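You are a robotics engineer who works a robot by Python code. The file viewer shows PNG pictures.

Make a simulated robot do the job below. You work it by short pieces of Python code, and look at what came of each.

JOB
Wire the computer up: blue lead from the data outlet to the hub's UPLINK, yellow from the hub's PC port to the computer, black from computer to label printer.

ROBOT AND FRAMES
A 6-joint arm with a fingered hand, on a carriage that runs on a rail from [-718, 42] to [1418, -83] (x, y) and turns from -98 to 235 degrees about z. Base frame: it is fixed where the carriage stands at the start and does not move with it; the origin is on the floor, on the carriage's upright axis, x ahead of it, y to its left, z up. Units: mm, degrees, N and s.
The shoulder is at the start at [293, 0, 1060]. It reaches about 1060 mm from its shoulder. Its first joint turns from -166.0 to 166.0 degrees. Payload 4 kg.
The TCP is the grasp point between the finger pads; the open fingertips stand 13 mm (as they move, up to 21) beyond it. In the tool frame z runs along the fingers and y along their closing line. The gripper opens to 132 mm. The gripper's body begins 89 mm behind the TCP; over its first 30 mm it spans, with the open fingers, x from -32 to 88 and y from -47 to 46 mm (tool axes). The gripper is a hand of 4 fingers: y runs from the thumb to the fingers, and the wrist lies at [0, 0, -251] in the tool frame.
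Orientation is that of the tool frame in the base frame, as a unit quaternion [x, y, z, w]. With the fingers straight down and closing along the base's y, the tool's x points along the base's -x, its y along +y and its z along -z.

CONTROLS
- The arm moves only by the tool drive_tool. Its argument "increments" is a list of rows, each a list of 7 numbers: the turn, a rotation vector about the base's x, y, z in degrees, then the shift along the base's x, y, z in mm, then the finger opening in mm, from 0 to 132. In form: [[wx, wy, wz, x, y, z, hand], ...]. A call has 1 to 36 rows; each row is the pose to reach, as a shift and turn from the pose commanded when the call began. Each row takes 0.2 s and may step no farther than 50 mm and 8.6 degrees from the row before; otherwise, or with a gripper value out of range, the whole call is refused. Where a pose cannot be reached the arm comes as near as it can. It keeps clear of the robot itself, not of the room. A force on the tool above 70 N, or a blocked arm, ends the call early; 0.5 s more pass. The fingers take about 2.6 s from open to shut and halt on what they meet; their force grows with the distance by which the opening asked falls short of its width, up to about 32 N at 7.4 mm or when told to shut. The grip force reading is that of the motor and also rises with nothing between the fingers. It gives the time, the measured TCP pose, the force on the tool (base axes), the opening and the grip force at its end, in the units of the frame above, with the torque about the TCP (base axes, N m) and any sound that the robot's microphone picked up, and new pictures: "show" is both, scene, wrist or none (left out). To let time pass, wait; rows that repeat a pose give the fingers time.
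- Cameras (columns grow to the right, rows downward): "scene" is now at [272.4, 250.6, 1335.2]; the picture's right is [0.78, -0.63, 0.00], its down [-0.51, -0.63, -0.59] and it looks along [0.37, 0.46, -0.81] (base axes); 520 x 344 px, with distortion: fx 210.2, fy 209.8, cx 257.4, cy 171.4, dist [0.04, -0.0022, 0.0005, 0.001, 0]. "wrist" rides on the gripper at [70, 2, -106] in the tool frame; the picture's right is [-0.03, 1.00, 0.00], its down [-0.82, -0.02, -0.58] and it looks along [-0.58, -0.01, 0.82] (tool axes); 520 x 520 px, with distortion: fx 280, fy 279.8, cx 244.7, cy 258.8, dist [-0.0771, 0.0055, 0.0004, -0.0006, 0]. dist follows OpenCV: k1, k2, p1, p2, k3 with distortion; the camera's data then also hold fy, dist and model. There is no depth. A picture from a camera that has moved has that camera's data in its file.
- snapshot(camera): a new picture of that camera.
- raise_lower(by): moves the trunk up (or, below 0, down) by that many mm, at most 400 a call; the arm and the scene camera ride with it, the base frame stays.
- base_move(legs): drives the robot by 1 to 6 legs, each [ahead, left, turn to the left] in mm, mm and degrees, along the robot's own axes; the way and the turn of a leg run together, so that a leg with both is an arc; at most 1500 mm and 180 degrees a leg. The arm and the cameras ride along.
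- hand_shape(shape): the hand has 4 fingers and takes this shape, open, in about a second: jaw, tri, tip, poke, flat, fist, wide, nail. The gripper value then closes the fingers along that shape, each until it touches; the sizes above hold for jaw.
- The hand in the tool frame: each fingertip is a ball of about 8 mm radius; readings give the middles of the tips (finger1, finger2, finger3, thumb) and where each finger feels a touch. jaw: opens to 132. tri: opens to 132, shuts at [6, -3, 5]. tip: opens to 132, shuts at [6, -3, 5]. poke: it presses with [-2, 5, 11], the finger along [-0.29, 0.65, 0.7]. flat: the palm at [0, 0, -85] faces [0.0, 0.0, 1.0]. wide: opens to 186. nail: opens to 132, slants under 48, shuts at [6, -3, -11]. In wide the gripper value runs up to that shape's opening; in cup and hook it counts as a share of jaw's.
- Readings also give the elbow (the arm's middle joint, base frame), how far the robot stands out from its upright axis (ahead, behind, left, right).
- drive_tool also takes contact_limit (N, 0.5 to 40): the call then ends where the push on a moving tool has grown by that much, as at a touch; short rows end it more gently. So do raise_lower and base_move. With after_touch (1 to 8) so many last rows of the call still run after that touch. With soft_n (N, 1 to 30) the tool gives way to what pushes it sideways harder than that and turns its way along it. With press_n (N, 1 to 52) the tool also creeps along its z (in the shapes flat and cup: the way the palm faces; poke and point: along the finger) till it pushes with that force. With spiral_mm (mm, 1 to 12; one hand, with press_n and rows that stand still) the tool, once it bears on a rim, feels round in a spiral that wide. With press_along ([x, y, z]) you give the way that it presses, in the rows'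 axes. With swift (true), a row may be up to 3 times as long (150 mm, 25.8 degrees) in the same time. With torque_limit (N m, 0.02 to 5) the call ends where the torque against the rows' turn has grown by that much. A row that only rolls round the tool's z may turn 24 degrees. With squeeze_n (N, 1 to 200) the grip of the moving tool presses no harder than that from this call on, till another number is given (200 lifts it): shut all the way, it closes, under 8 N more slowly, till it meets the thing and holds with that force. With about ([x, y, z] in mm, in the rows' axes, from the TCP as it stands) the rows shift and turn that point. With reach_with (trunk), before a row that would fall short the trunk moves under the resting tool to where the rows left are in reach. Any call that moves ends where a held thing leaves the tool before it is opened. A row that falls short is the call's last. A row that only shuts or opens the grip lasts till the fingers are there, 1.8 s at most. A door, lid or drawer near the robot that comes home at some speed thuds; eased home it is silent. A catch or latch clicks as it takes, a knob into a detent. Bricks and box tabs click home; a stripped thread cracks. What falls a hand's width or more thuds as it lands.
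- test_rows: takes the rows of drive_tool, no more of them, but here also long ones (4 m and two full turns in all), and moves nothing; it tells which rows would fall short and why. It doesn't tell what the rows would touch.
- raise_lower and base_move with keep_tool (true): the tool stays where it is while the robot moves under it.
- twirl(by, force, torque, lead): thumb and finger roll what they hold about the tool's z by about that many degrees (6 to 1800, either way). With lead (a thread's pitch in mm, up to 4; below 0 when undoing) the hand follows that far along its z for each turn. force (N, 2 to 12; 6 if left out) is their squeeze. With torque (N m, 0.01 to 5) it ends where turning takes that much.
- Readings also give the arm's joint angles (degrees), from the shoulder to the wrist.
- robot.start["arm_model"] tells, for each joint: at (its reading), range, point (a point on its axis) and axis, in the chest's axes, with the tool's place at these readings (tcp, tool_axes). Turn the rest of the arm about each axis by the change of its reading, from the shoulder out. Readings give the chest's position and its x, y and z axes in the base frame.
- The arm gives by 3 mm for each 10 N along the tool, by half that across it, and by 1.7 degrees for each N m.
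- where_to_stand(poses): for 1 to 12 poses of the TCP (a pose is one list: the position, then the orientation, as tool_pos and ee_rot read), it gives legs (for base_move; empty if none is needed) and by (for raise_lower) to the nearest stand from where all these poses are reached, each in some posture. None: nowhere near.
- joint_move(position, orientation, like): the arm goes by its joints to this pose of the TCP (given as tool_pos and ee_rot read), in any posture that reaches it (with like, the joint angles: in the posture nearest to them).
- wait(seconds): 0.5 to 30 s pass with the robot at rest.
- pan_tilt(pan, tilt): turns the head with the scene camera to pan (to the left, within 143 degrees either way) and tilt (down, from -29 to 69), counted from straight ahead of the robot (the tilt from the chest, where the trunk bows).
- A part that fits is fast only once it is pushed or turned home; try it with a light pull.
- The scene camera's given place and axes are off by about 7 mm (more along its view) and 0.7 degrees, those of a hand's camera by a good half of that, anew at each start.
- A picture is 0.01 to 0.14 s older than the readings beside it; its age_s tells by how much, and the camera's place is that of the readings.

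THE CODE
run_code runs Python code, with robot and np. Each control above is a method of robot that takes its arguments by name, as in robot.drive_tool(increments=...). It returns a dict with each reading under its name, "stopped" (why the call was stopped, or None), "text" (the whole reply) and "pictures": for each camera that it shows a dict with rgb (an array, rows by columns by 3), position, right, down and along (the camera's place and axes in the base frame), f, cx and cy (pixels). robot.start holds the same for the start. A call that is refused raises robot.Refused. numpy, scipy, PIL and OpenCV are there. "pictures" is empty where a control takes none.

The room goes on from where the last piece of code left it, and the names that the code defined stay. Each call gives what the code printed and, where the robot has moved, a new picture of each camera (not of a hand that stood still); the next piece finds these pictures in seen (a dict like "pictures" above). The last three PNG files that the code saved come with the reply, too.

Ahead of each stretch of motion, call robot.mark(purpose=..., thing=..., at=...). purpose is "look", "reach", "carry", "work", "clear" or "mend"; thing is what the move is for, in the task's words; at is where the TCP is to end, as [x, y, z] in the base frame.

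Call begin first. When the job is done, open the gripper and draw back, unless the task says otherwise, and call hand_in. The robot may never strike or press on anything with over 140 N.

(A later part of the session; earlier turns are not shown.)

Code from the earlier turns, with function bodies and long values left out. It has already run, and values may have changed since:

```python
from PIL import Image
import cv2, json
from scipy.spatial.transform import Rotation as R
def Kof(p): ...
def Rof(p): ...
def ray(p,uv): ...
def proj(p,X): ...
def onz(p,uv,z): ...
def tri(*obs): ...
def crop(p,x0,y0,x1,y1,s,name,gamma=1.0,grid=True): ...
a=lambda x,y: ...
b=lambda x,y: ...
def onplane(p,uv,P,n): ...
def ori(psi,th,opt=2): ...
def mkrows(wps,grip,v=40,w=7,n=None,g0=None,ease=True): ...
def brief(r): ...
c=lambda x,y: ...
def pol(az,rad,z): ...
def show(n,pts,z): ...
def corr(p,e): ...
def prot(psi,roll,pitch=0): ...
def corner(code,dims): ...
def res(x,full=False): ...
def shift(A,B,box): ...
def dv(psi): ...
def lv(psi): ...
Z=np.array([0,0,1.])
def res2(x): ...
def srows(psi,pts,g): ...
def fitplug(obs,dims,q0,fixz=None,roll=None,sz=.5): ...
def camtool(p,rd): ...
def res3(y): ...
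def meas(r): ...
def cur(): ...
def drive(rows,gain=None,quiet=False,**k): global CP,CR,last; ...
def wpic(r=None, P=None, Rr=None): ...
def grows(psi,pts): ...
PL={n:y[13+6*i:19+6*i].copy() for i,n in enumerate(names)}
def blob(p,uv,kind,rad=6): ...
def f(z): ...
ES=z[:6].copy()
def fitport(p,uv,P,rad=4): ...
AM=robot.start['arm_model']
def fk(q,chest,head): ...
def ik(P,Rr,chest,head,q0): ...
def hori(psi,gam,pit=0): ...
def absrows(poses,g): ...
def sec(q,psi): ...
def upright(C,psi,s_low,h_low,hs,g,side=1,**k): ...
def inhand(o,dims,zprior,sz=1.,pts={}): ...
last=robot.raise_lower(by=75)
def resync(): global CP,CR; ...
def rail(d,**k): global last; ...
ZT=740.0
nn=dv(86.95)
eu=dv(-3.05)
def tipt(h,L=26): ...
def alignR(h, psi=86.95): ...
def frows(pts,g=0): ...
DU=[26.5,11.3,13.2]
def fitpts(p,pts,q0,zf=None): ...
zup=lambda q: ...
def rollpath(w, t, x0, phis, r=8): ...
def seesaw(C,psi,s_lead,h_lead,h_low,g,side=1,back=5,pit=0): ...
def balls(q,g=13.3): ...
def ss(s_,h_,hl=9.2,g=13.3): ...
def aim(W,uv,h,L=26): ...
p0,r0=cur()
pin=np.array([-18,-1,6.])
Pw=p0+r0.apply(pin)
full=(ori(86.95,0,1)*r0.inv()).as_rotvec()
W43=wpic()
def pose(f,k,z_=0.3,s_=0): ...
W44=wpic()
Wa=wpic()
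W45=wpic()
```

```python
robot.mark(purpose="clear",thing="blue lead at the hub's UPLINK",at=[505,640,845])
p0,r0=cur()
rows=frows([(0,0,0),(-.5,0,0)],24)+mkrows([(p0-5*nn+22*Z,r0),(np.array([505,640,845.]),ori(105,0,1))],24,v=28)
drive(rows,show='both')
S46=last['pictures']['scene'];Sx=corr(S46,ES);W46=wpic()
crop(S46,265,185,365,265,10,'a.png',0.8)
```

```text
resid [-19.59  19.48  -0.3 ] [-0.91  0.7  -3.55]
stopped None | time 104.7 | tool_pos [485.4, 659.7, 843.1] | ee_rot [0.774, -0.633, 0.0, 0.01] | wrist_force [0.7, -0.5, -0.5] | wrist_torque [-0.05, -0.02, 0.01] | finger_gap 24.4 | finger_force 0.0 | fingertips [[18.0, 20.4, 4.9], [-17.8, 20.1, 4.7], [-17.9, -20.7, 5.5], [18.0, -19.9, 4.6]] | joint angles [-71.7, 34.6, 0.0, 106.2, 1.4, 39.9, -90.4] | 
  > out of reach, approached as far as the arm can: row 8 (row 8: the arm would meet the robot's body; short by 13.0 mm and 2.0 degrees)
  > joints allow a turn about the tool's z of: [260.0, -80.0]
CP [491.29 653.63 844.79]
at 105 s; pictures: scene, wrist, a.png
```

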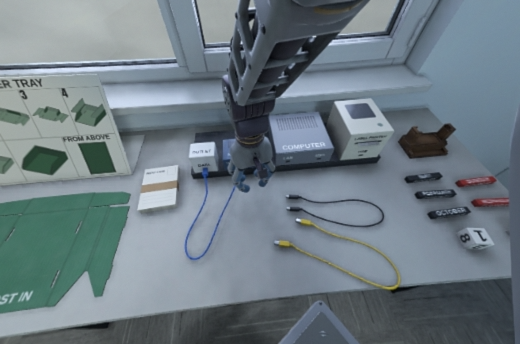

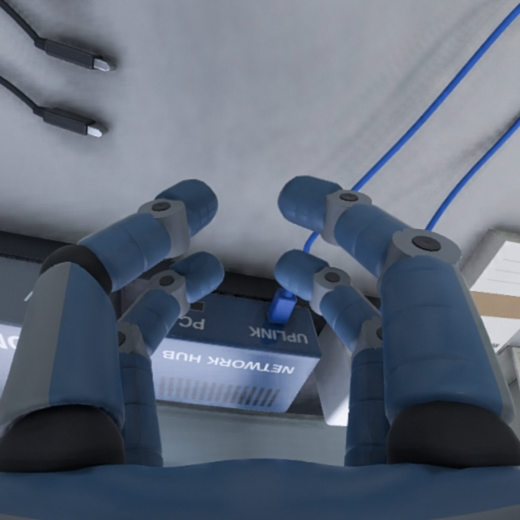

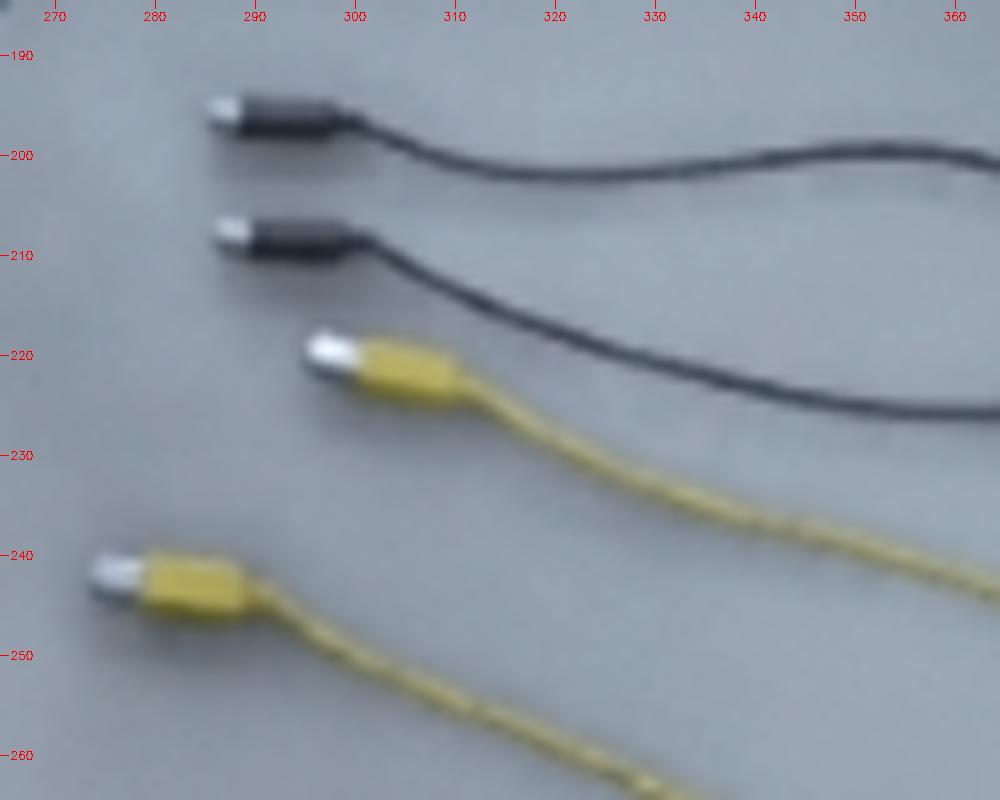

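```python
CP,CR,_=meas(last);W46=wpic()
off=np.mean([PL['kA'][:3]-onz(Sx,(294.3,208.6),748),PL['kB'][:3]-onz(Sx,(293.6,196.5),748)],0);print(off)
for n,u,v,cc in[('yB',(295,219.5),(312,222.7),(305.3,221.8)),('yA',(273.5,242),(291.5,243.7),(283.8,243))]:
    U,V=onz(Sx,u,747),onz(Sx,v,747);print(n,onz(Sx,cc,747)+off,np.degrees(np.arctan2(*(U-V)[1::-1])))
def links(q):
    T_=np.eye(4);P=[]
    for i in range(7):
        ax=np.array(AM['axis'][i],float);pt=np.array(AM['point'][i],float)
        P.append(T_[:3,:3]@pt+T_[:3,3])
        if not ax.any(): continue
        Rm=R.from_rotvec(ax/np.linalg.norm(ax)*np.radians(q[i]-AM['at'][i])).as_matrix();M=np.eye(4);M[:3,:3]=Rm;M[:3,3]=pt-Rm@pt;T_=T_@M
    return P[1],P[3],P[5]
HEAD=np.array([-21,251,276.])
def sd_(a_,b_,p): t=np.clip((p-a_)@(b_-a_)/((b_-a_)@(b_-a_)),0,1);return np.linalg.norm(a_+t*(b_-a_)-p)
def clr(q): s_,e_,w_=links(q);return round(sd_(s_,e_,HEAD)),round(sd_(e_,w_,HEAD))
for q_ in([-71.7,34.6,0,106.2,0,40,-90],[-73.7,47.8,0,88.3,0,48,-72],[-73.5,38.6,0,111.4,0,30,-100],[-73.3,38.5,0,113.2,0,28,-74],[-70.1,35.3,0,112.1,0,32,-80],[-63.2,14.5,0,143,0,22,-143],[-60.8,15,0,141.7,0,22,-143]): print(q_[:4],clr(q_))
def chestof(cx,head,z=1035.6): return np.r_[np.array([cx,-2.5-.0585*cx])+302*dv(head)[:2],z]
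print(chestof(340.9,30.4),last['chest position'])
def ev(cx,head,poses,z=1035.6):
    out=[]
    for n,(P,Rr) in poses:
        q_=ik(P,Rr,chestof(cx,head,z),head,[-60,30,0,120,0,30,-140]);out.append(f"{n}: j1 {q_[0]:.0f} j4 {q_[3]:.0f} j5 {q_[4]:.0f} j6 {q_[5]:.0f} j7 {q_[6]:.0f} clr{clr(q_)}")
    print(cx,head,'\n   '+'\n   '.join(out))
yA=np.array([552,489,0.])
poses=[('yA pick',(yA-18*dv(167)+756*Z,ori(167,0,1))),('yA lean',seesaw(yA,167,4.5,21,9,13.3)),('yA end',seesaw(yA,167,28,9,9,13.3)),('spot lean',seesaw([495,595],125,4.5,21,9,13.3)),('spot end',seesaw([495,595],125,28,9,9,13.3)),('pc',(np.array([509,700,800.]),ori(87,0,1))),('pc up',(np.array([520,680,850.]),ori(87,0,1)))]
ev(341,30.4,poses);ev(380,38,poses);ev(440,40,poses);ev(470,42,poses)
```

```text
[1.16 1.05 0.33]
yB [618.67 557.3  747.33] 159.33288158855888
yA [545.47 508.82 747.33] 165.67363786379485
[-71.7, 34.6, 0, 106.2] (99, 118)
[-73.7, 47.8, 0, 88.3] (121, 141)
[-73.5, 38.6, 0, 111.4] (94, 114)
[-73.3, 38.5, 0, 113.2] (95, 115)
[-70.1, 35.3, 0, 112.1] (105, 125)
[-63.2, 14.5, 0, 143] (170, 132)
[-60.8, 15, 0, 141.7] (172, 141)
[ 601.38  130.38 1035.6 ] [600.0, 131.3, 1035.1]
341 30.4 
   yA pick: j1 -65 j4 139 j5 0 j6 9 j7 -162 clr(126, 138)
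   yA lean: j1 -60 j4 121 j5 8 j6 42 j7 -174 clr(153, 175)
   yA end: j1 -65 j4 141 j5 0 j6 7 j7 -162 clr(127, 137)
   spot lean: j1 -60 j4 113 j5 29 j6 42 j7 -150 clr(161, 183)
   spot end: j1 -73 j4 123 j5 -0 j6 19 j7 -112 clr(95, 114)
   pc: j1 -69 j4 100 j5 -0 j6 38 j7 -78 clr(121, 141)
   pc up: j1 -68 j4 103 j5 0 j6 41 j7 -79 clr(114, 134)
380 38 
   yA pick: j1 -61 j4 144 j5 0 j6 5 j7 -158 clr(142, 153)
   yA lean: j1 -54 j4 126 j5 10 j6 38 j7 -174 clr(171, 195)
   yA end: j1 -61 j4 146 j5 0 j6 3 j7 -158 clr(142, 152)
   spot lean: j1 -54 j4 118 j5 33 j6 39 j7 -152 clr(178, 203)
   spot end: j1 -68 j4 128 j5 -0 j6 16 j7 -109 clr(112, 131)
   pc: j1 -63 j4 105 j5 -0 j6 35 j7 -76 clr(138, 159)
   pc up: j1 -63 j4 109 j5 -0 j6 38 j7 -76 clr(134, 154)
440 40 
   yA pick: j1 -68 j4 143 j5 0 j6 6 j7 -149 clr(116, 123)
   yA lean: j1 -60 j4 126 j5 14 j6 38 j7 -171 clr(151, 173)
   yA end: j1 -68 j4 145 j5 0 j6 4 j7 -149 clr(114, 120)
   spot lean: j1 -59 j4 118 j5 36 j6 37 j7 -149 clr(161, 183)
   spot end: j1 -73 j4 125 j5 0 j6 18 j7 -102 clr(93, 111)
   pc: j1 -67 j4 104 j5 -0 j6 36 j7 -70 clr(125, 145)
   pc up: j1 -66 j4 107 j5 -0 j6 39 j7 -71 clr(120, 140)
470 42 
   yA pick: j1 -70 j4 142 j5 -0 j6 6 j7 -145 clr(108, 114)
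   yA lean: j1 -61 j4 127 j5 16 j6 38 j7 -169 clr(147, 168)
   yA end: j1 -70 j4 144 j5 -0 j6 5 j7 -145 clr(106, 110)
   spot lean: j1 -59 j4 118 j5 38 j6 37 j7 -147 clr(157, 179)
   spot end: j1 -74 j4 125 j5 -0 j6 18 j7 -99 clr(88, 107)
   pc: j1 -67 j4 103 j5 0 j6 36 j7 -68 clr(124, 144)
   pc up: j1 -67 j4 107 j5 0 j6 39 j7 -68 clr(118, 137)
at 105 s; pictures: none, as the robot has not moved
```

```python
def go(wps,g,v=30,pre=[],**k):
    rows=pre+mkrows(wps,g,v=v);t=robot.test_rows(increments=rows)['text']
    if not t.startswith('every'): print('NOT MOVED',t);return None
    return drive(rows,**k)
CA=np.array([545.5,508.8,0]);psi=162
hov=seesaw(CA,psi,10,40,37,13.3)
robot.mark(purpose="reach",thing="yellow lead, first plug",at=list(hov[0]))
if go([(np.array([550,590,825.]),ori(132,0,1)),hov],13.3,show='both'):
    W47=wpic();crop(W47,170,150,350,330,6,'a.png',0.9)
```

```text
resid [-0.21 -0.8  -1.2 ] [ 0.12 -0.34  0.05]
stopped None | time 107.4 | tool_pos [568.2, 505.5, 783.3] | ee_rot [0.987, -0.156, -0.005, 0.048] | wrist_force [-0.6, 0.6, 1.1] | wrist_torque [0.0, -0.01, -0.03] | finger_gap 14.0 | finger_force 0.0 | fingertips [[17.9, 13.6, 5.1], [-17.3, 13.9, 5.1], [-17.5, -13.6, 5.1], [18.2, -14.1, 5.5]] | joint angles [-63.4, 30.4, 0.0, 132.5, 4.9, 22.4, -162.9] | 
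  > joints allow a turn about the tool's z of: [330.0, -10.0]
CP [568.91 506.29 783.93]
at 107 s; pictures: scene, wrist, a.png
```

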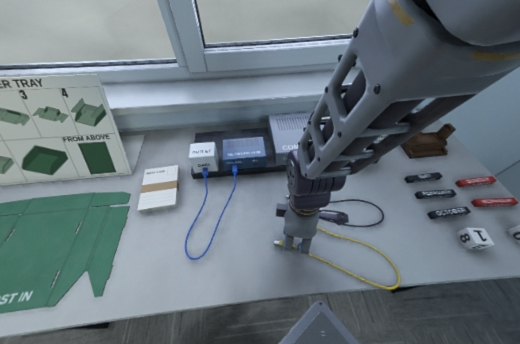

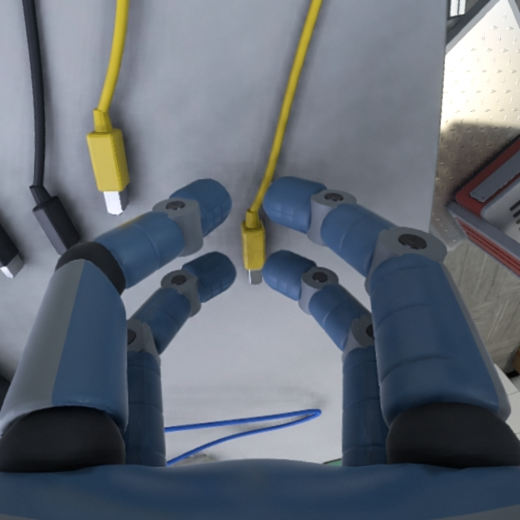

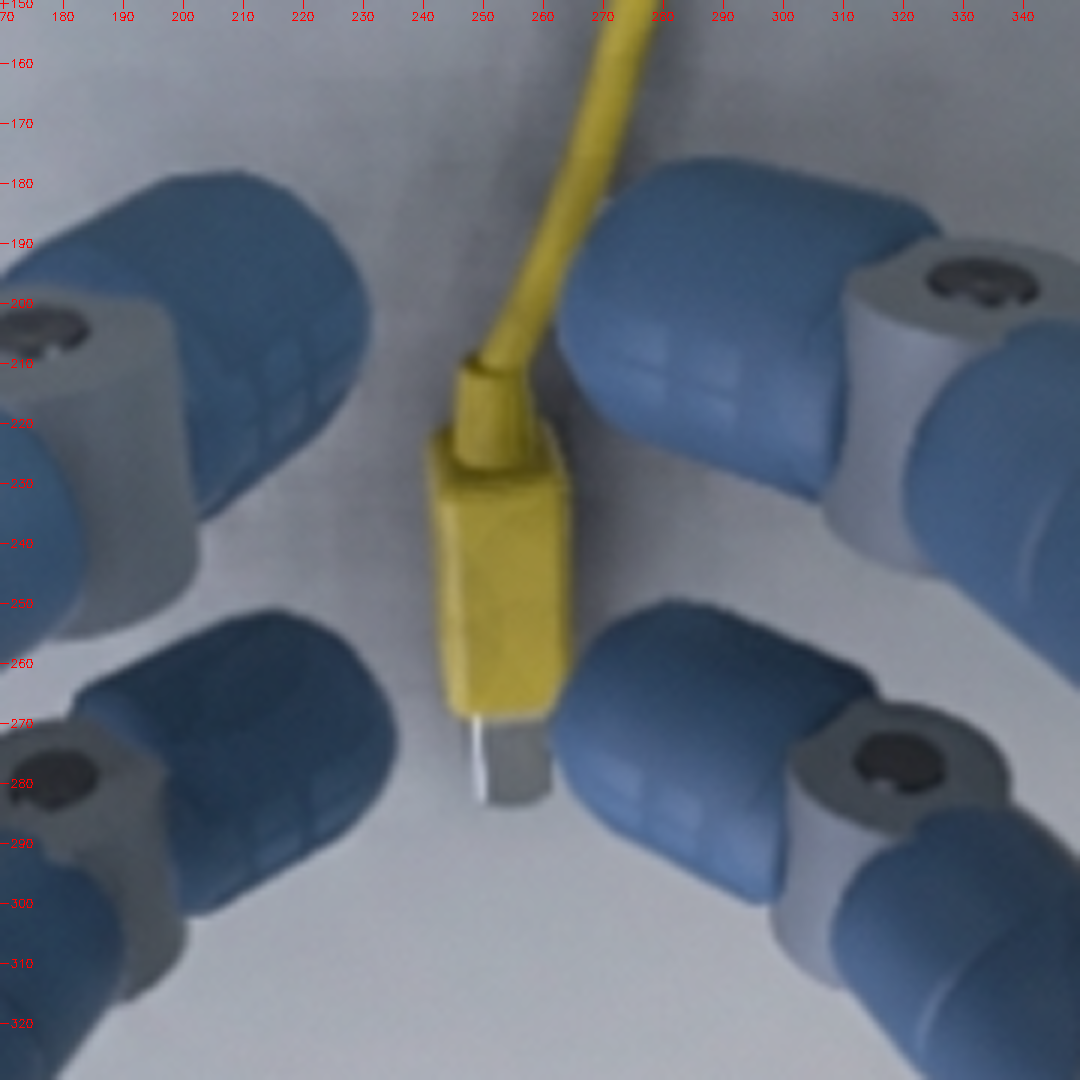

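```python
q=fitplug([(W47,dict(RRT=(243,231),RLT=(264.5,229.5),FRT=(245.5,269),FLT=(264,268),RRB=(240.5,222.5),RLB=(262,220)))],DU,[545,508,747,166,0,0],ZT+6.9,0,sz=.7)
CA=q[:3].copy();psi=min(q[3],162.5)
def ss(s_,h_,hl=9.2,g=13.0): return seesaw(CA,psi,s_,h_,hl,g)
RP=rollpath(12,14,1.5,[0,10,20,30,40,50,60])
pre=[ss(6,33,27),ss(4.5,28,19),ss(4.5,24,12.5),ss(4.5,21.5,10),ss(4.5,20.6)]
sw=[ss(s_,h_-1.4) for s_,h_ in RP[1:]]
t=robot.test_rows(increments=absrows(pre+sw,13.3))['text'];print(t.split('\n')[0])
print(ik(*pre[-1],last['chest position'],30.4,last['joint angles']))
if t.startswith('every'):
    robot.mark(purpose="reach",thing="yellow lead, first plug",at=list(pre[-1][0]))
    drive(absrows(pre,13.3),gain=.15)
    W48=wpic();crop(W48,190,220,310,330,7,'b.png',0.9)
```

```text
fit [545.11 508.11 746.7  163.04   0.68   0.62] rms 1.11
every row is in reach
[ -59.66   40.4     0.    119.42    9.92   42.22 -171.1 ]
resid [0.03 0.26 2.16] [ 0.06  0.09 -0.23]
stopped None | time 108.8 | tool_pos [570.4, 510.9, 763.0] | ee_rot [0.969, -0.151, -0.031, 0.193] | wrist_force [0.3, 0.3, 2.7] | wrist_torque [-0.04, 0.09, -0.01] | finger_gap 14.1 | finger_force 0.1 | fingertips [[17.9, 13.6, 5.1], [-17.3, 13.9, 5.1], [-17.5, -13.6, 5.1], [18.2, -14.1, 5.5]] | joint angles [-59.8, 40.1, 0.0, 119.7, 10.2, 42.1, -171.0] | 
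  > touch: [-, [-17.7, 12.9, 13.8], -, -]
  > joints allow a turn about the tool's z of: [340.0, 0.0]
CP [570.39 511.84 761.14]
at 109 s; pictures: scene, wrist, b.png
```

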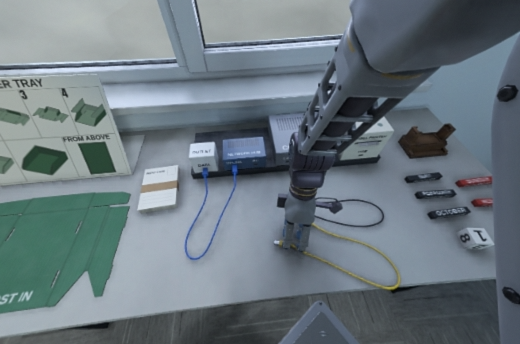

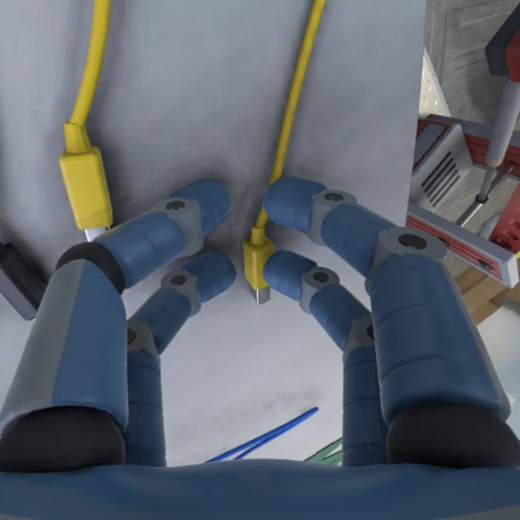

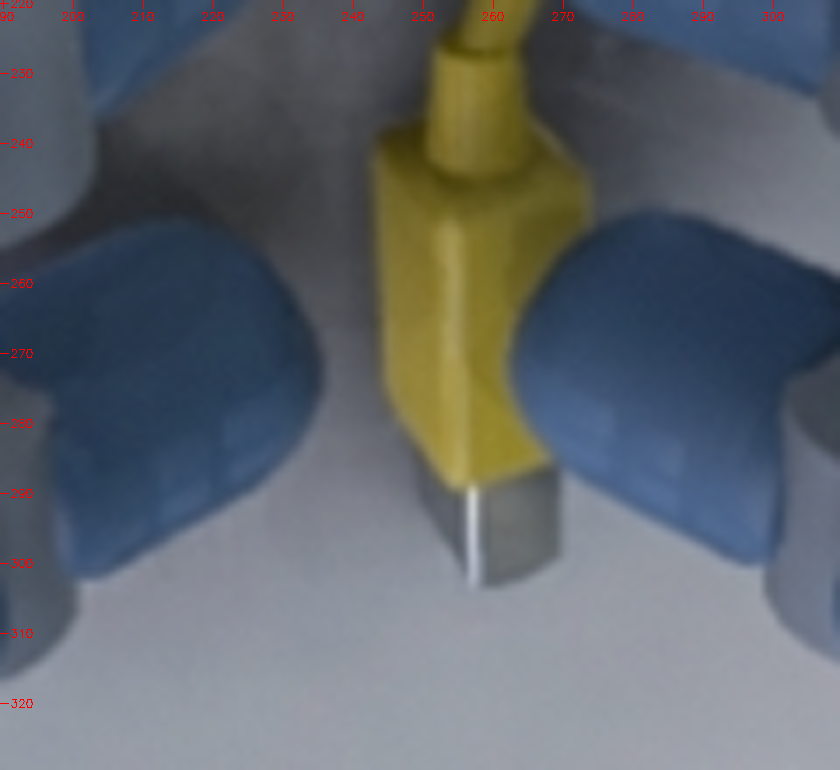

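```python
q=fitpts(W48,[(corner('RRB',DU),(243,239.5)),(corner('RRT',DU),(253.5,251)),(corner('RLT',DU),(274,246)),(corner('FRT',DU),(255,290)),(corner('FRB',DU),(244.5,276)),([24.5,-4,5.85],(257,303.5)),([24.5,4,5.85],(269.5,299))],[545,508,747,164,0,0],zup);balls(q,11.3)
def ballpos(g,side=1): return CP+CR.apply([-18,side*(g+16.7)/2,5])
x0=6-(ballpos(12)-q[:3])@lv(q[3]);print('x0',x0)
if -1<x0<3.5:
    RP=rollpath(12,14,x0,[0,10,20,30,40,50,60]);ds=4.5-RP[0][0]
    sw=[ss(s_+ds,h_-1.4) for s_,h_ in RP[1:]]
    robot.mark(purpose="work",thing="yellow lead: lay the first plug flat",at=list(sw[-1][0]))
    drive(absrows(sw,13.3),gain=0)
    W49=wpic();crop(W49,190,220,310,330,7,'a.png',0.9)
```

```text
fit [546.39 508.13 746.51 164.15  -0.71  -1.45] rms 0.71
ball s,h,along [ 4.17 20.61 -3.65]
ball s,h,along [-21.68   9.86  -4.42]
x0 1.507247236564817
resid [-1.63 -0.01 -0.51] [-0.    0.18 -0.23]
stopped None | time 110.3 | tool_pos [563.9, 496.9, 759.0] | ee_rot [0.976, -0.152, -0.025, 0.151] | wrist_force [0.5, 0.1, -0.2] | wrist_torque [0.02, -0.03, -0.01] | finger_gap 14.1 | finger_force 0.1 | fingertips [[17.9, 13.6, 5.1], [-17.7, 14.2, 5.3], [-17.5, -13.6, 5.1], [18.2, -14.1, 5.5]] | joint angles [-61.3, 37.5, 0.0, 125.7, 10.7, 34.0, -170.5] | 
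  > joints allow a turn about the tool's z of: [340.0, 0.0]
CP [565.7  496.94 759.75]
at 110 s; pictures: scene, wrist, a.png
```

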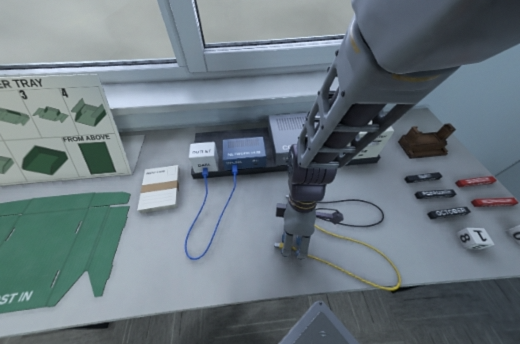

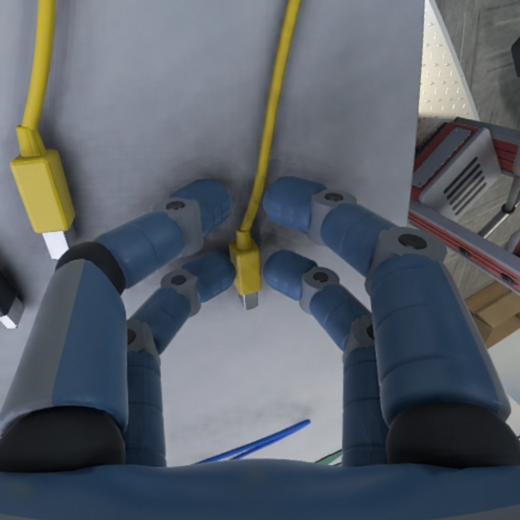

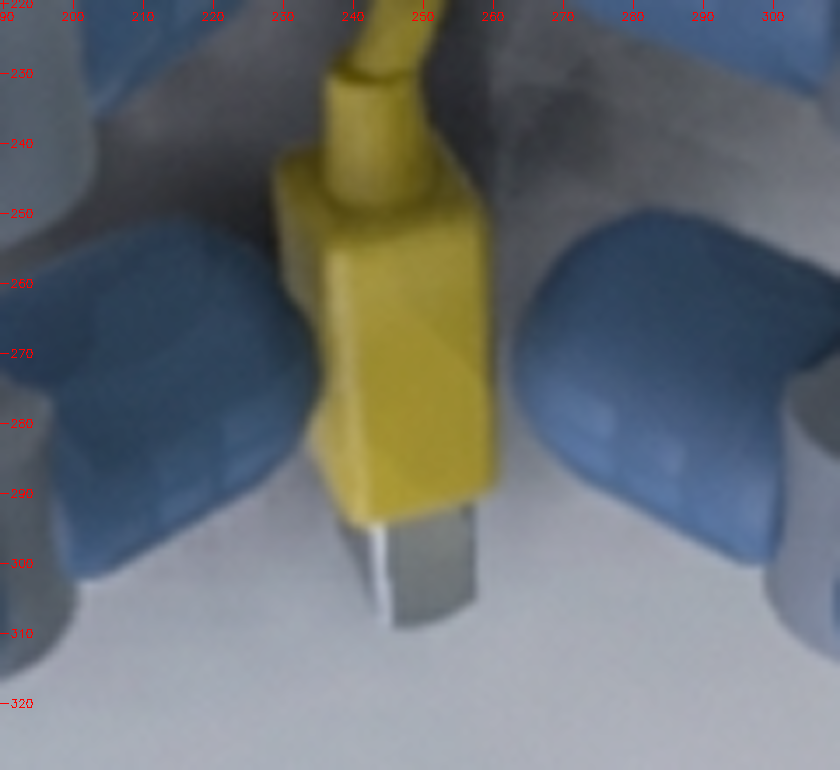

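```python
q=fitpts(W49,[(corner('RRB',DU),(228.3,243)),(corner('RRT',DU),(237,255.5)),(corner('RLT',DU),(259,250.5)),(corner('FRT',DU),(241.5,295)),(corner('FLT',DU),(261,289.5))],[544,500,747,166,0,0],zup);balls(q,12)
CA=q[:3].copy();psi=162.5
robot.mark(purpose="mend",thing="yellow lead: first plug rolled back",at=list(CP))
pre=[ss(11,22,11.5,14),ss(7,24.5,12.5,14),ss(5,24.5,12,14)]
drive(absrows(pre+pre[-1:],[18,18,14.5,14.5]),gain=.2)
W50=wpic();crop(W50,190,220,310,330,7,'a.png',0.9)
```

```text
fit [545.39 502.04 746.63 165.9   -2.42  -1.13] rms 0.72
ball s,h,along [14.06 18.03 -2.05]
ball s,h,along [-13.25   9.36  -3.7 ]
resid [-0.07 -0.73  1.46] [ 0.01 -0.38 -0.31]
stopped None | time 111.6 | tool_pos [570.0, 504.9, 765.4] | ee_rot [0.966, -0.152, -0.029, 0.205] | wrist_force [0.8, 0.4, -0.6] | wrist_torque [-0.02, 0.02, -0.02] | finger_gap 13.1 | finger_force 0.2 | fingertips [[17.9, 13.6, 5.1], [-17.4, 14.1, 4.8], [-17.5, -13.6, 5.1], [18.1, -15.2, 4.9]] | joint angles [-59.8, 40.1, 0.0, 119.9, 10.1, 43.4, -170.8] | 
  > joints allow a turn about the tool's z of: [340.0, 0.0]
CP [570.64 505.52 764.41]
at 112 s; pictures: scene, wrist, a.png
```

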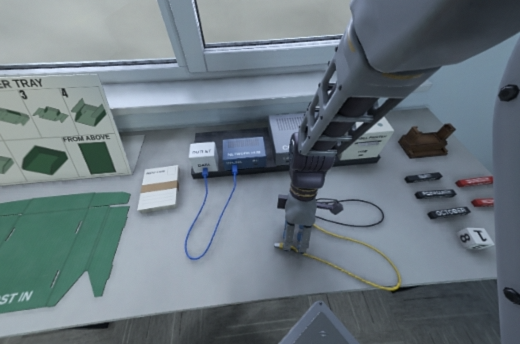

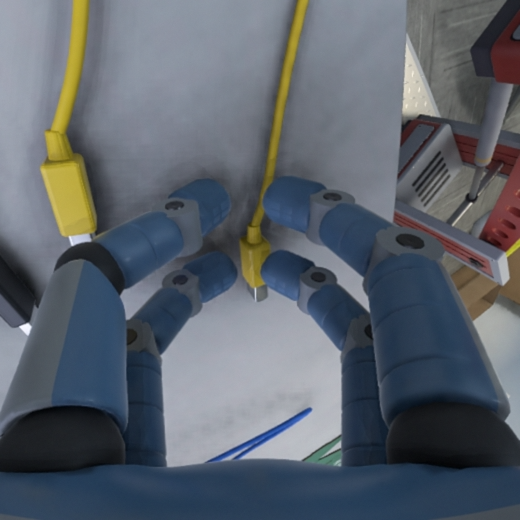

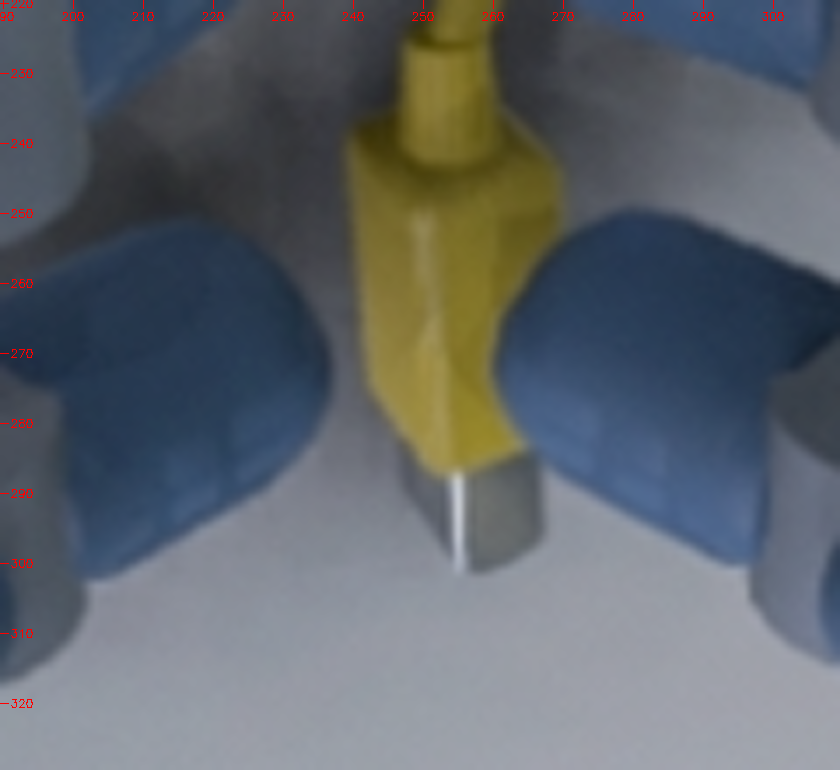

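```python
def gap(p,row=272):
    g=p['rgb'][row-3:row+4,222:278].astype(float).mean(0);blue=g[:,2]-g[:,0]
    return np.round(blue).astype(int).tolist()
sn=robot.snapshot(camera='wrist')['pictures']['wrist']
print(gap(W50));print(gap(sn));print(gap(W48));print(last['text'])
```

```text
[42, 42, 42, 42, 42, 41, 42, 41, 40, 39, 39, 37, 35, 31, 26, 20, 15, 11, 5, -10, -35, -60, -76, -82, -84, -84, -86, -89, -90, -87, -83, -84, -88, -91, -91, -90, -83, -60, -22, 16, 39, 47, 50, 51, 51, 51, 51, 51, 51, 50, 50, 49, 48, 48, 47, 47]
[44, 45, 45, 44, 44, 45, 45, 44, 44, 42, 42, 40, 37, 33, 28, 22, 16, 11, 5, -11, -37, -65, -81, -88, -89, -89, -91, -93, -94, -91, -89, -90, -94, -97, -97, -96, -87, -63, -23, 16, 41, 50, 53, 54, 54, 54, 54, 54, 53, 53, 53, 53, 52, 51, 51, 51]
[41, 41, 41, 42, 42, 42, 41, 40, 39, 36, 34, 30, 26, 21, 15, 12, 11, 10, 10, 9, 7, -3, -25, -52, -74, -84, -88, -89, -90, -91, -92, -92, -89, -86, -87, -90, -92, -91, -84, -63, -27, 9, 34, 45, 49, 50, 51, 51, 52, 51, 51, 50, 50, 49, 49, 48]
time: 111.6
tool_pos: [570.0, 504.9, 765.4]
ee_rot: [0.966, -0.152, -0.029, 0.205]
wrist_force: [0.8, 0.4, -0.6]
wrist_torque: [-0.02, 0.02, -0.02]
finger_gap: 13.1
finger_force: 0.2
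shape: tip
fingertips: [[17.9, 13.6, 5.1], [-17.4, 14.1, 4.8], [-17.5, -13.6, 5.1], [18.1, -15.2, 4.9]]
joint angles: [-59.8, 40.1, 0.0, 119.9, 10.1, 43.4, -170.8]
elbow: [603.0, 437.0, 1336.5]
joints allow a turn about the tool's z of: [340.0, 0.0]
trunk travel left (down, up): [-351.0, 278.0]
robot x, y, heading: [336.2, -18.1, 30.1]
stands out: [1122.0, 1120.0, 858.0, 902.0]
chest position: [600.0, 131.3, 1035.1]
chest axes: [[0.8636, 0.5042, 0.0], [-0.5042, 0.8636, 0.0], [0.0, 0.0, 1.0]]
head pan, tilt: [50.8, 53.8]
at 112 s; pictures: none, as the robot has not moved
```

```python
drive([[0,0,0,0,0,0,15.5]],gain=.3)
W51=wpic();crop(W51,190,220,310,330,7,'a.png',0.9);print(gap(W51))
q=fitpts(W51,[(corner('RRB',DU),(239.3,238.5)),(corner('RRT',DU),(250,250)),(corner('RLT',DU),(270,244.5)),(corner('FRT',DU),(252.5,288)),(corner('FRB',DU),(242,274)),([24.5,-4,5.85],(255,301.5)),([24.5,4,5.85],(267,297))],[545,502,747,164,0,0],zup);balls(q,14)
```

```text
resid [-0.04 -0.53  1.13] [ 0.14 -0.29 -0.2 ]
stopped None | time 112.0 | tool_pos [570.0, 504.8, 765.4] | ee_rot [0.967, -0.152, -0.029, 0.204] | wrist_force [0.0, -0.7, -0.1] | wrist_torque [0.02, -0.03, 0.0] | finger_gap 13.8 | finger_force 0.0 | fingertips [[17.7, 15.0, 4.9], [-16.9, 15.4, 4.4], [-17.8, -14.9, 4.8], [18.2, -14.9, 6.7]] | joint angles [-59.8, 40.1, 0.0, 119.9, 10.1, 43.4, -170.8] | 
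  > mean force: [-0.04, 0.07, 0.33]
  > joints allow a turn about the tool's z of: [340.0, 0.0]
CP [570.63 505.36 764.75]
[40, 41, 40, 40, 40, 40, 39, 38, 37, 34, 30, 24, 17, 13, 11, 10, 10, 9, 3, -13, -38, -63, -78, -84, -86, -87, -88, -90, -90, -87, -86, -90, -95, -99, -100, -100, -99, -99, -98, -92, -73, -38, 1, 29, 43, 49, 50, 51, 52, 52, 51, 51, 51, 51, 49, 49]
fit [545.41 501.89 746.71 164.91  -0.06  -1.36] rms 0.73
ball s,h,along [ 5.32 25.05 -4.74]
ball s,h,along [-22.71  12.6   -6.04]
at 112 s; pictures: scene, wrist, a.png
```

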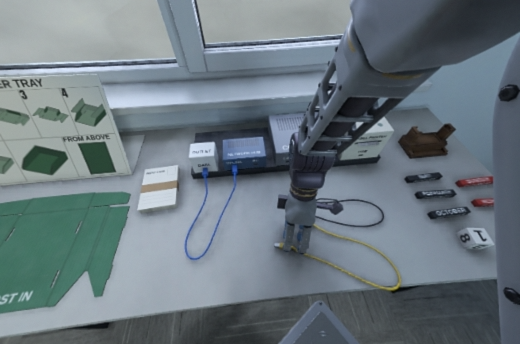

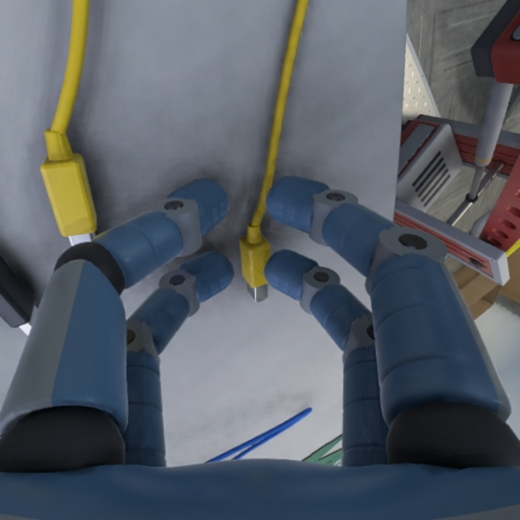

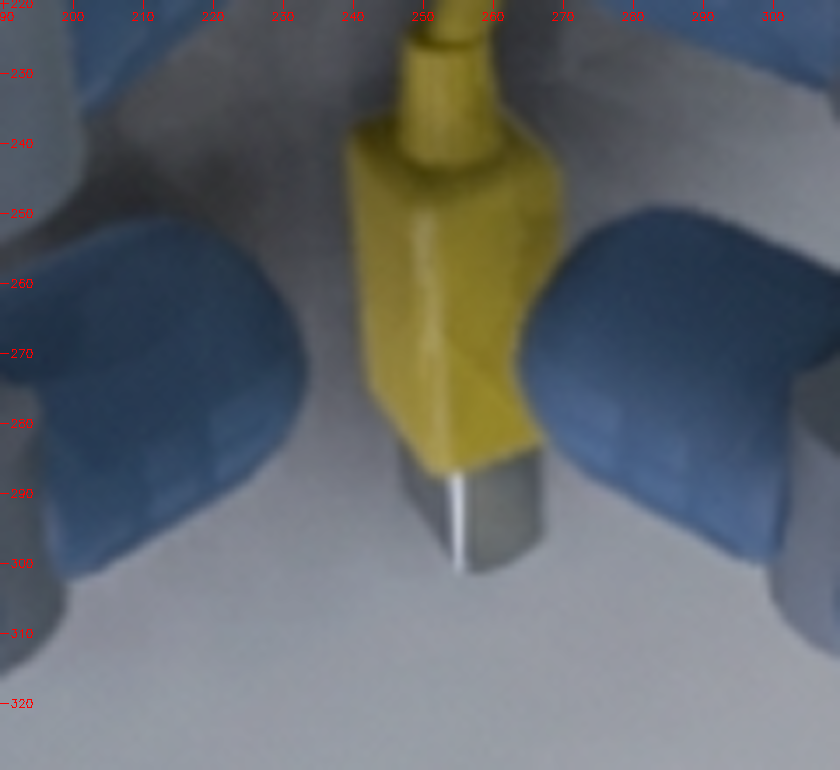

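```python
CP[2]=765.3;CP[1]=505.1
CA=q[:3].copy();G=15.5
def ss(s_,h_,hl=8.8,g=14.0): return seesaw(CA,psi,s_,h_,hl,g)
RP=rollpath(12,14,.8,[0,9,18,27,35])
drive(absrows([ss(5.2,22.5,10.5),ss(5.2,20.3),ss(5.2,20.1)]+[ss(s_,h_-1.9) for s_,h_ in RP[1:]],G),gain=0)
W52=wpic();crop(W52,190,220,310,330,7,'a.png',0.9)
```

```text
resid [0.04 0.43 1.01] [ 0.1  -0.07  0.09]
stopped None | time 113.7 | tool_pos [567.7, 496.9, 761.0] | ee_rot [0.973, -0.149, -0.026, 0.172] | wrist_force [-0.2, 0.3, 1.6] | wrist_torque [0.01, 0.01, 0.0] | finger_gap 14.8 | finger_force 0.1 | fingertips [[18.2, 15.8, 5.1], [-17.4, 16.3, 5.9], [-17.8, -14.9, 4.8], [17.9, -16.1, 5.6]] | joint angles [-60.7, 38.5, 0.0, 123.8, 10.3, 37.2, -170.9] | 
  > touch: [-, [-19.2, 10.3, 10.7], -, -]
  > joints allow a turn about the tool's z of: [340.0, 0.0]
CP [568.   497.05 760.09]
at 114 s; pictures: scene, wrist, a.png
```

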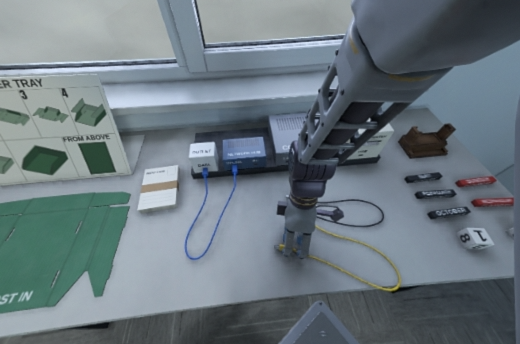

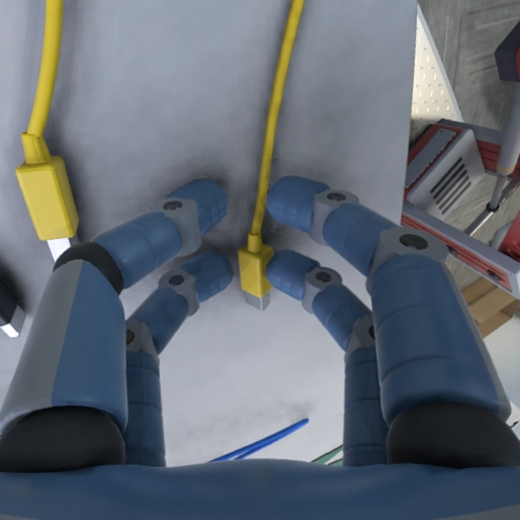

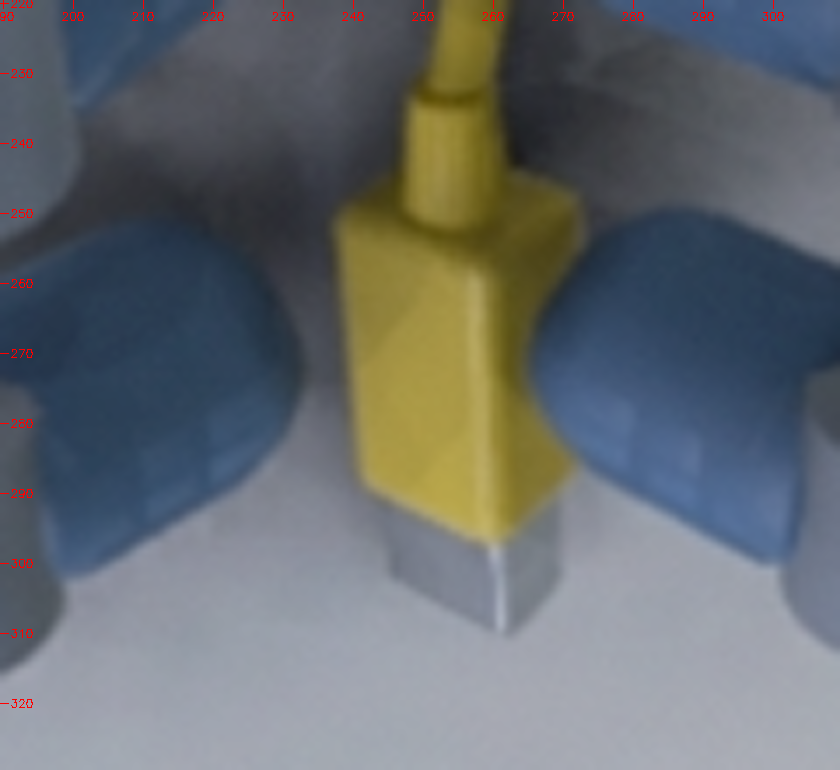

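```python
q=fitpts(W52,[(corner('RRB',DU),(237,250.5)),(corner('RRT',DU),(258,258.5)),(corner('RLT',DU),(272.5,248)),(corner('FRT',DU),(260.5,298)),(corner('FRB',DU),(241,289))],[543,497,749,164,-30,0],zup);balls(q,15.5)
RP=rollpath(12,14,.8,[35,43,51,59])
drive(absrows([ss(s_-.3,h_-2.7,8.5) for s_,h_ in RP],G),gain=0)
W53=wpic();crop(W53,190,220,310,330,7,'a.png',0.9)
```

```text
fit [543.95 497.22 748.79 165.48 -30.54  -0.38] rms 0.51
ball s,h,along [10.03 19.63 -4.48]
ball s,h,along [-20.16   8.55  -6.04]
resid [-0.84  0.42 -0.27] [0.03 0.29 0.17]
stopped None | time 115.0 | tool_pos [566.0, 491.9, 758.0] | ee_rot [0.98, -0.149, -0.022, 0.128] | wrist_force [0.0, 0.3, 3.8] | wrist_torque [0.04, -0.04, 0.02] | finger_gap 15.5 | finger_force 0.0 | fingertips [[18.2, 15.8, 5.1], [-17.4, 16.3, 5.9], [-17.7, -15.9, 5.3], [18.1, -15.5, 5.2]] | joint angles [-61.7, 36.4, 0.0, 128.2, 10.4, 29.8, -170.4] | 
  > touch: [-, [-18.2, 8.6, 8.6], -, [20.2, -17.2, 13.3]]
  > joints allow a turn about the tool's z of: [340.0, 0.0]
CP [566.2  491.37 758.57]
at 115 s; pictures: scene, wrist, a.png
```

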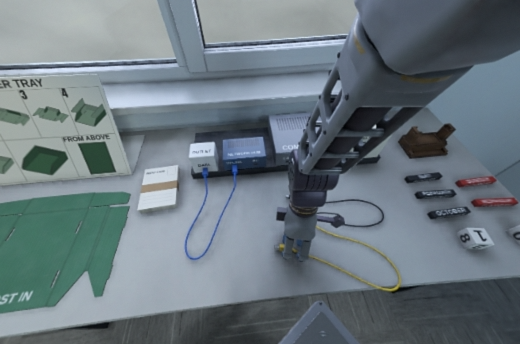

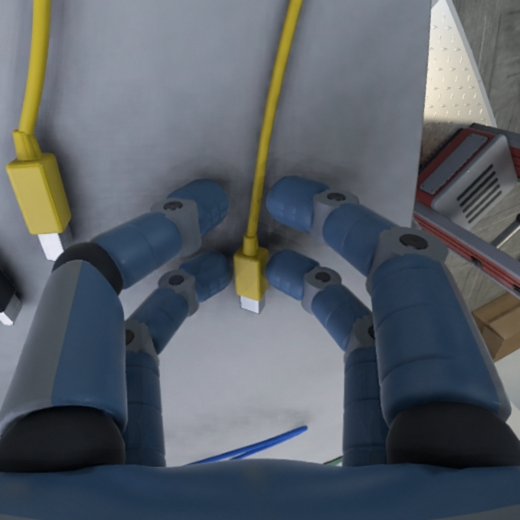

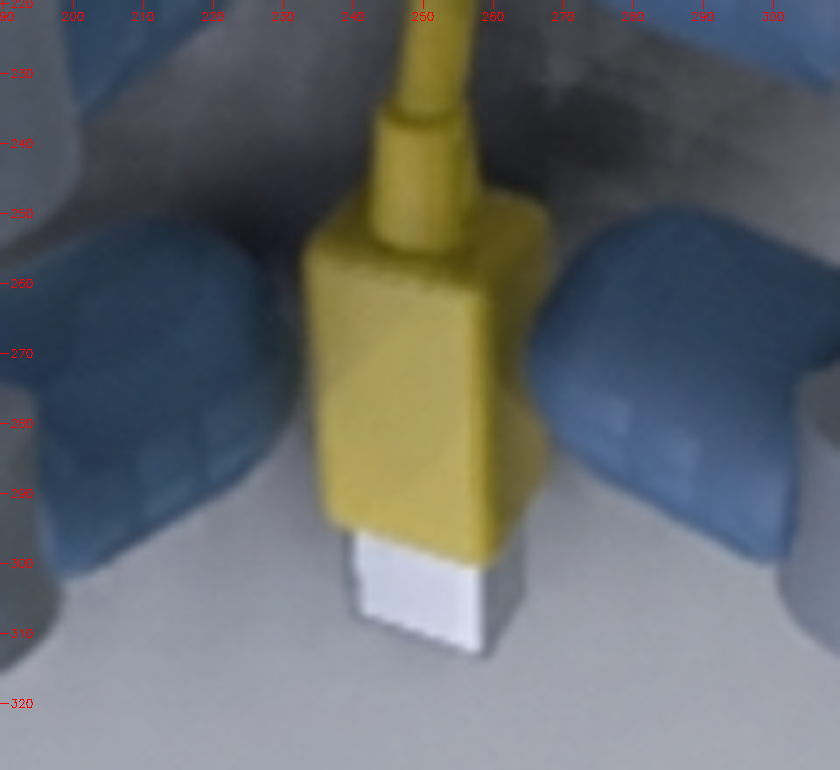

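```python
ps=[ss(21.3,15.5,8.6,14.5),ss(22.8,14,8.7,13.5),ss(24.3,12.5,8.8,13.3),ss(25.8,10.7,8.8,13.3),ss(27,8.9,8.8,13.3)]
drive(absrows(ps,[G,12,12,12,12]),gain=0)
W54=wpic();crop(W54,190,220,310,330,7,'a.png',0.9)
```

```text
resid [-0.49  1.45  0.14] [ 0.07 -0.04 -0.22]
stopped None | time 117.9 | tool_pos [563.0, 484.1, 754.8] | ee_rot [0.988, -0.154, 0.0, 0.001] | wrist_force [0.3, 1.0, 0.7] | wrist_torque [0.01, 0.01, 0.01] | finger_gap 12.9 | finger_force 0.2 | fingertips [[18.5, 13.5, 5.4], [-17.6, 14.7, 4.7], [-18.1, -14.3, 6.3], [17.7, -14.7, 5.2]] | joint angles [-65.8, 32.4, 0.0, 139.1, 0.6, 8.7, -156.9] | 
  > touch: [-, [-17.5, 7.1, 5.9], [-18.2, -9.3, 10.9], -]
  > joints allow a turn about the tool's z of: [330.0, -20.0]
CP [563.74 483.55 755.15]
at 118 s; pictures: scene, wrist, a.png
```

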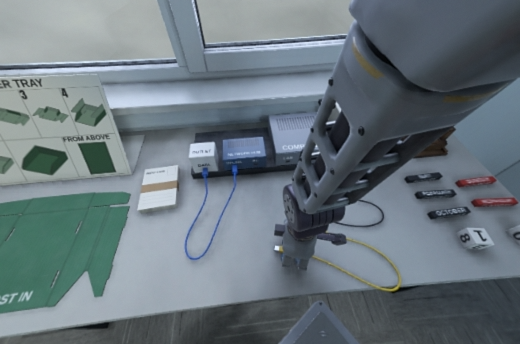

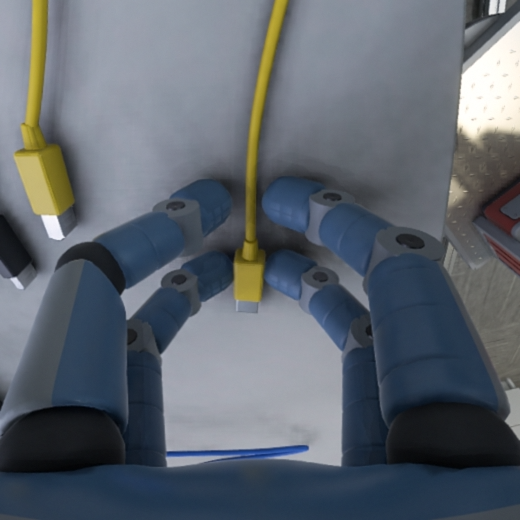

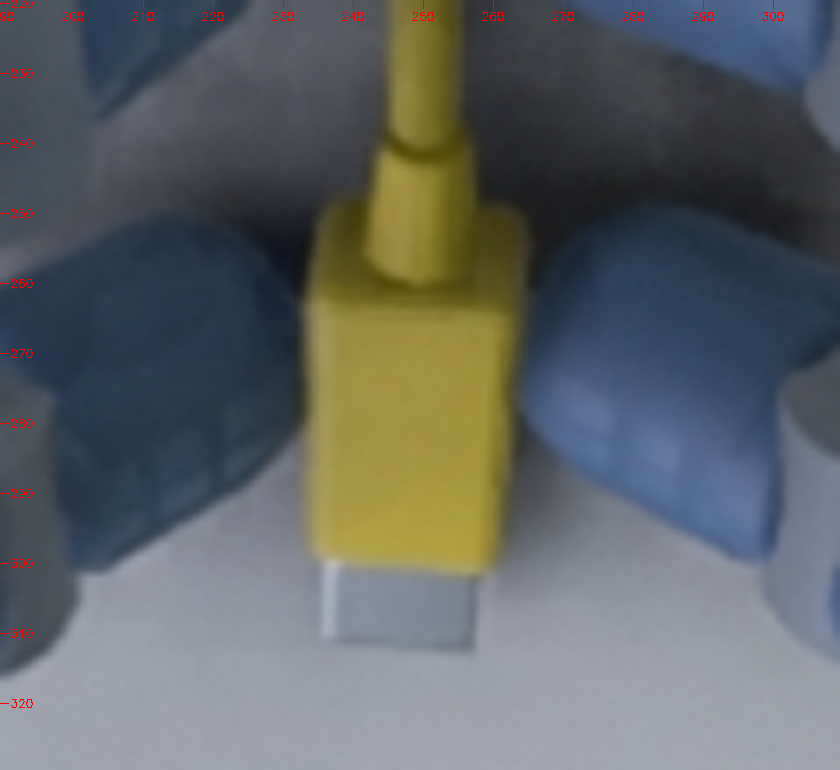

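```python
robot.mark(purpose="reach",thing="yellow lead, first plug",at=list(CP))
drive([[0,0,0,0,0,-.5,0],[0,0,0,0,0,-.5,0]],squeeze_n=22,gain=.2,quiet=True)
Ppc=np.array([511,753.7,789.1])
T=Ppc-100*nn+16*Z
robot.mark(purpose="carry",thing="yellow lead, first plug, to the hub's PC port",at=list(T))
p0,r0=cur()
if go([(p0+[-3,6,25],ori(158,0,1)),(np.array([528,570,810.]),ori(122,0,1)),(T,ori(88,0,1))],0,v=28,show='both'):
    W55=wpic();crop(W55,190,230,310,380,7,'a.png',0.8)
```

```text
resid [-0.29  0.4  -0.8 ] [ 0.16 -0.16  0.06]
stopped None | time 122.5 | tool_pos [505.2, 654.1, 803.5] | ee_rot [-0.695, 0.719, 0.0, 0.002] | wrist_force [0.1, -1.7, 0.4] | wrist_torque [-0.05, 0.01, 0.0] | finger_gap 0.0 | finger_force 21.8 | fingertips [[17.7, 4.7, 6.3], [-18.6, 12.4, 4.8], [-17.6, -12.1, 4.3], [18.4, -3.7, 4.8]] | joint angles [-70.2, 37.6, 0.0, 109.0, -0.4, 33.4, -77.1] | 
  > touch: [-, [-18.4, 6.0, 5.1], [-18.3, -7.5, 3.7], -]
  > joints allow a turn about the tool's z of: [250.0, -90.0]
CP [505.48 654.12 804.54]
at 123 s; pictures: scene, wrist, a.png
```

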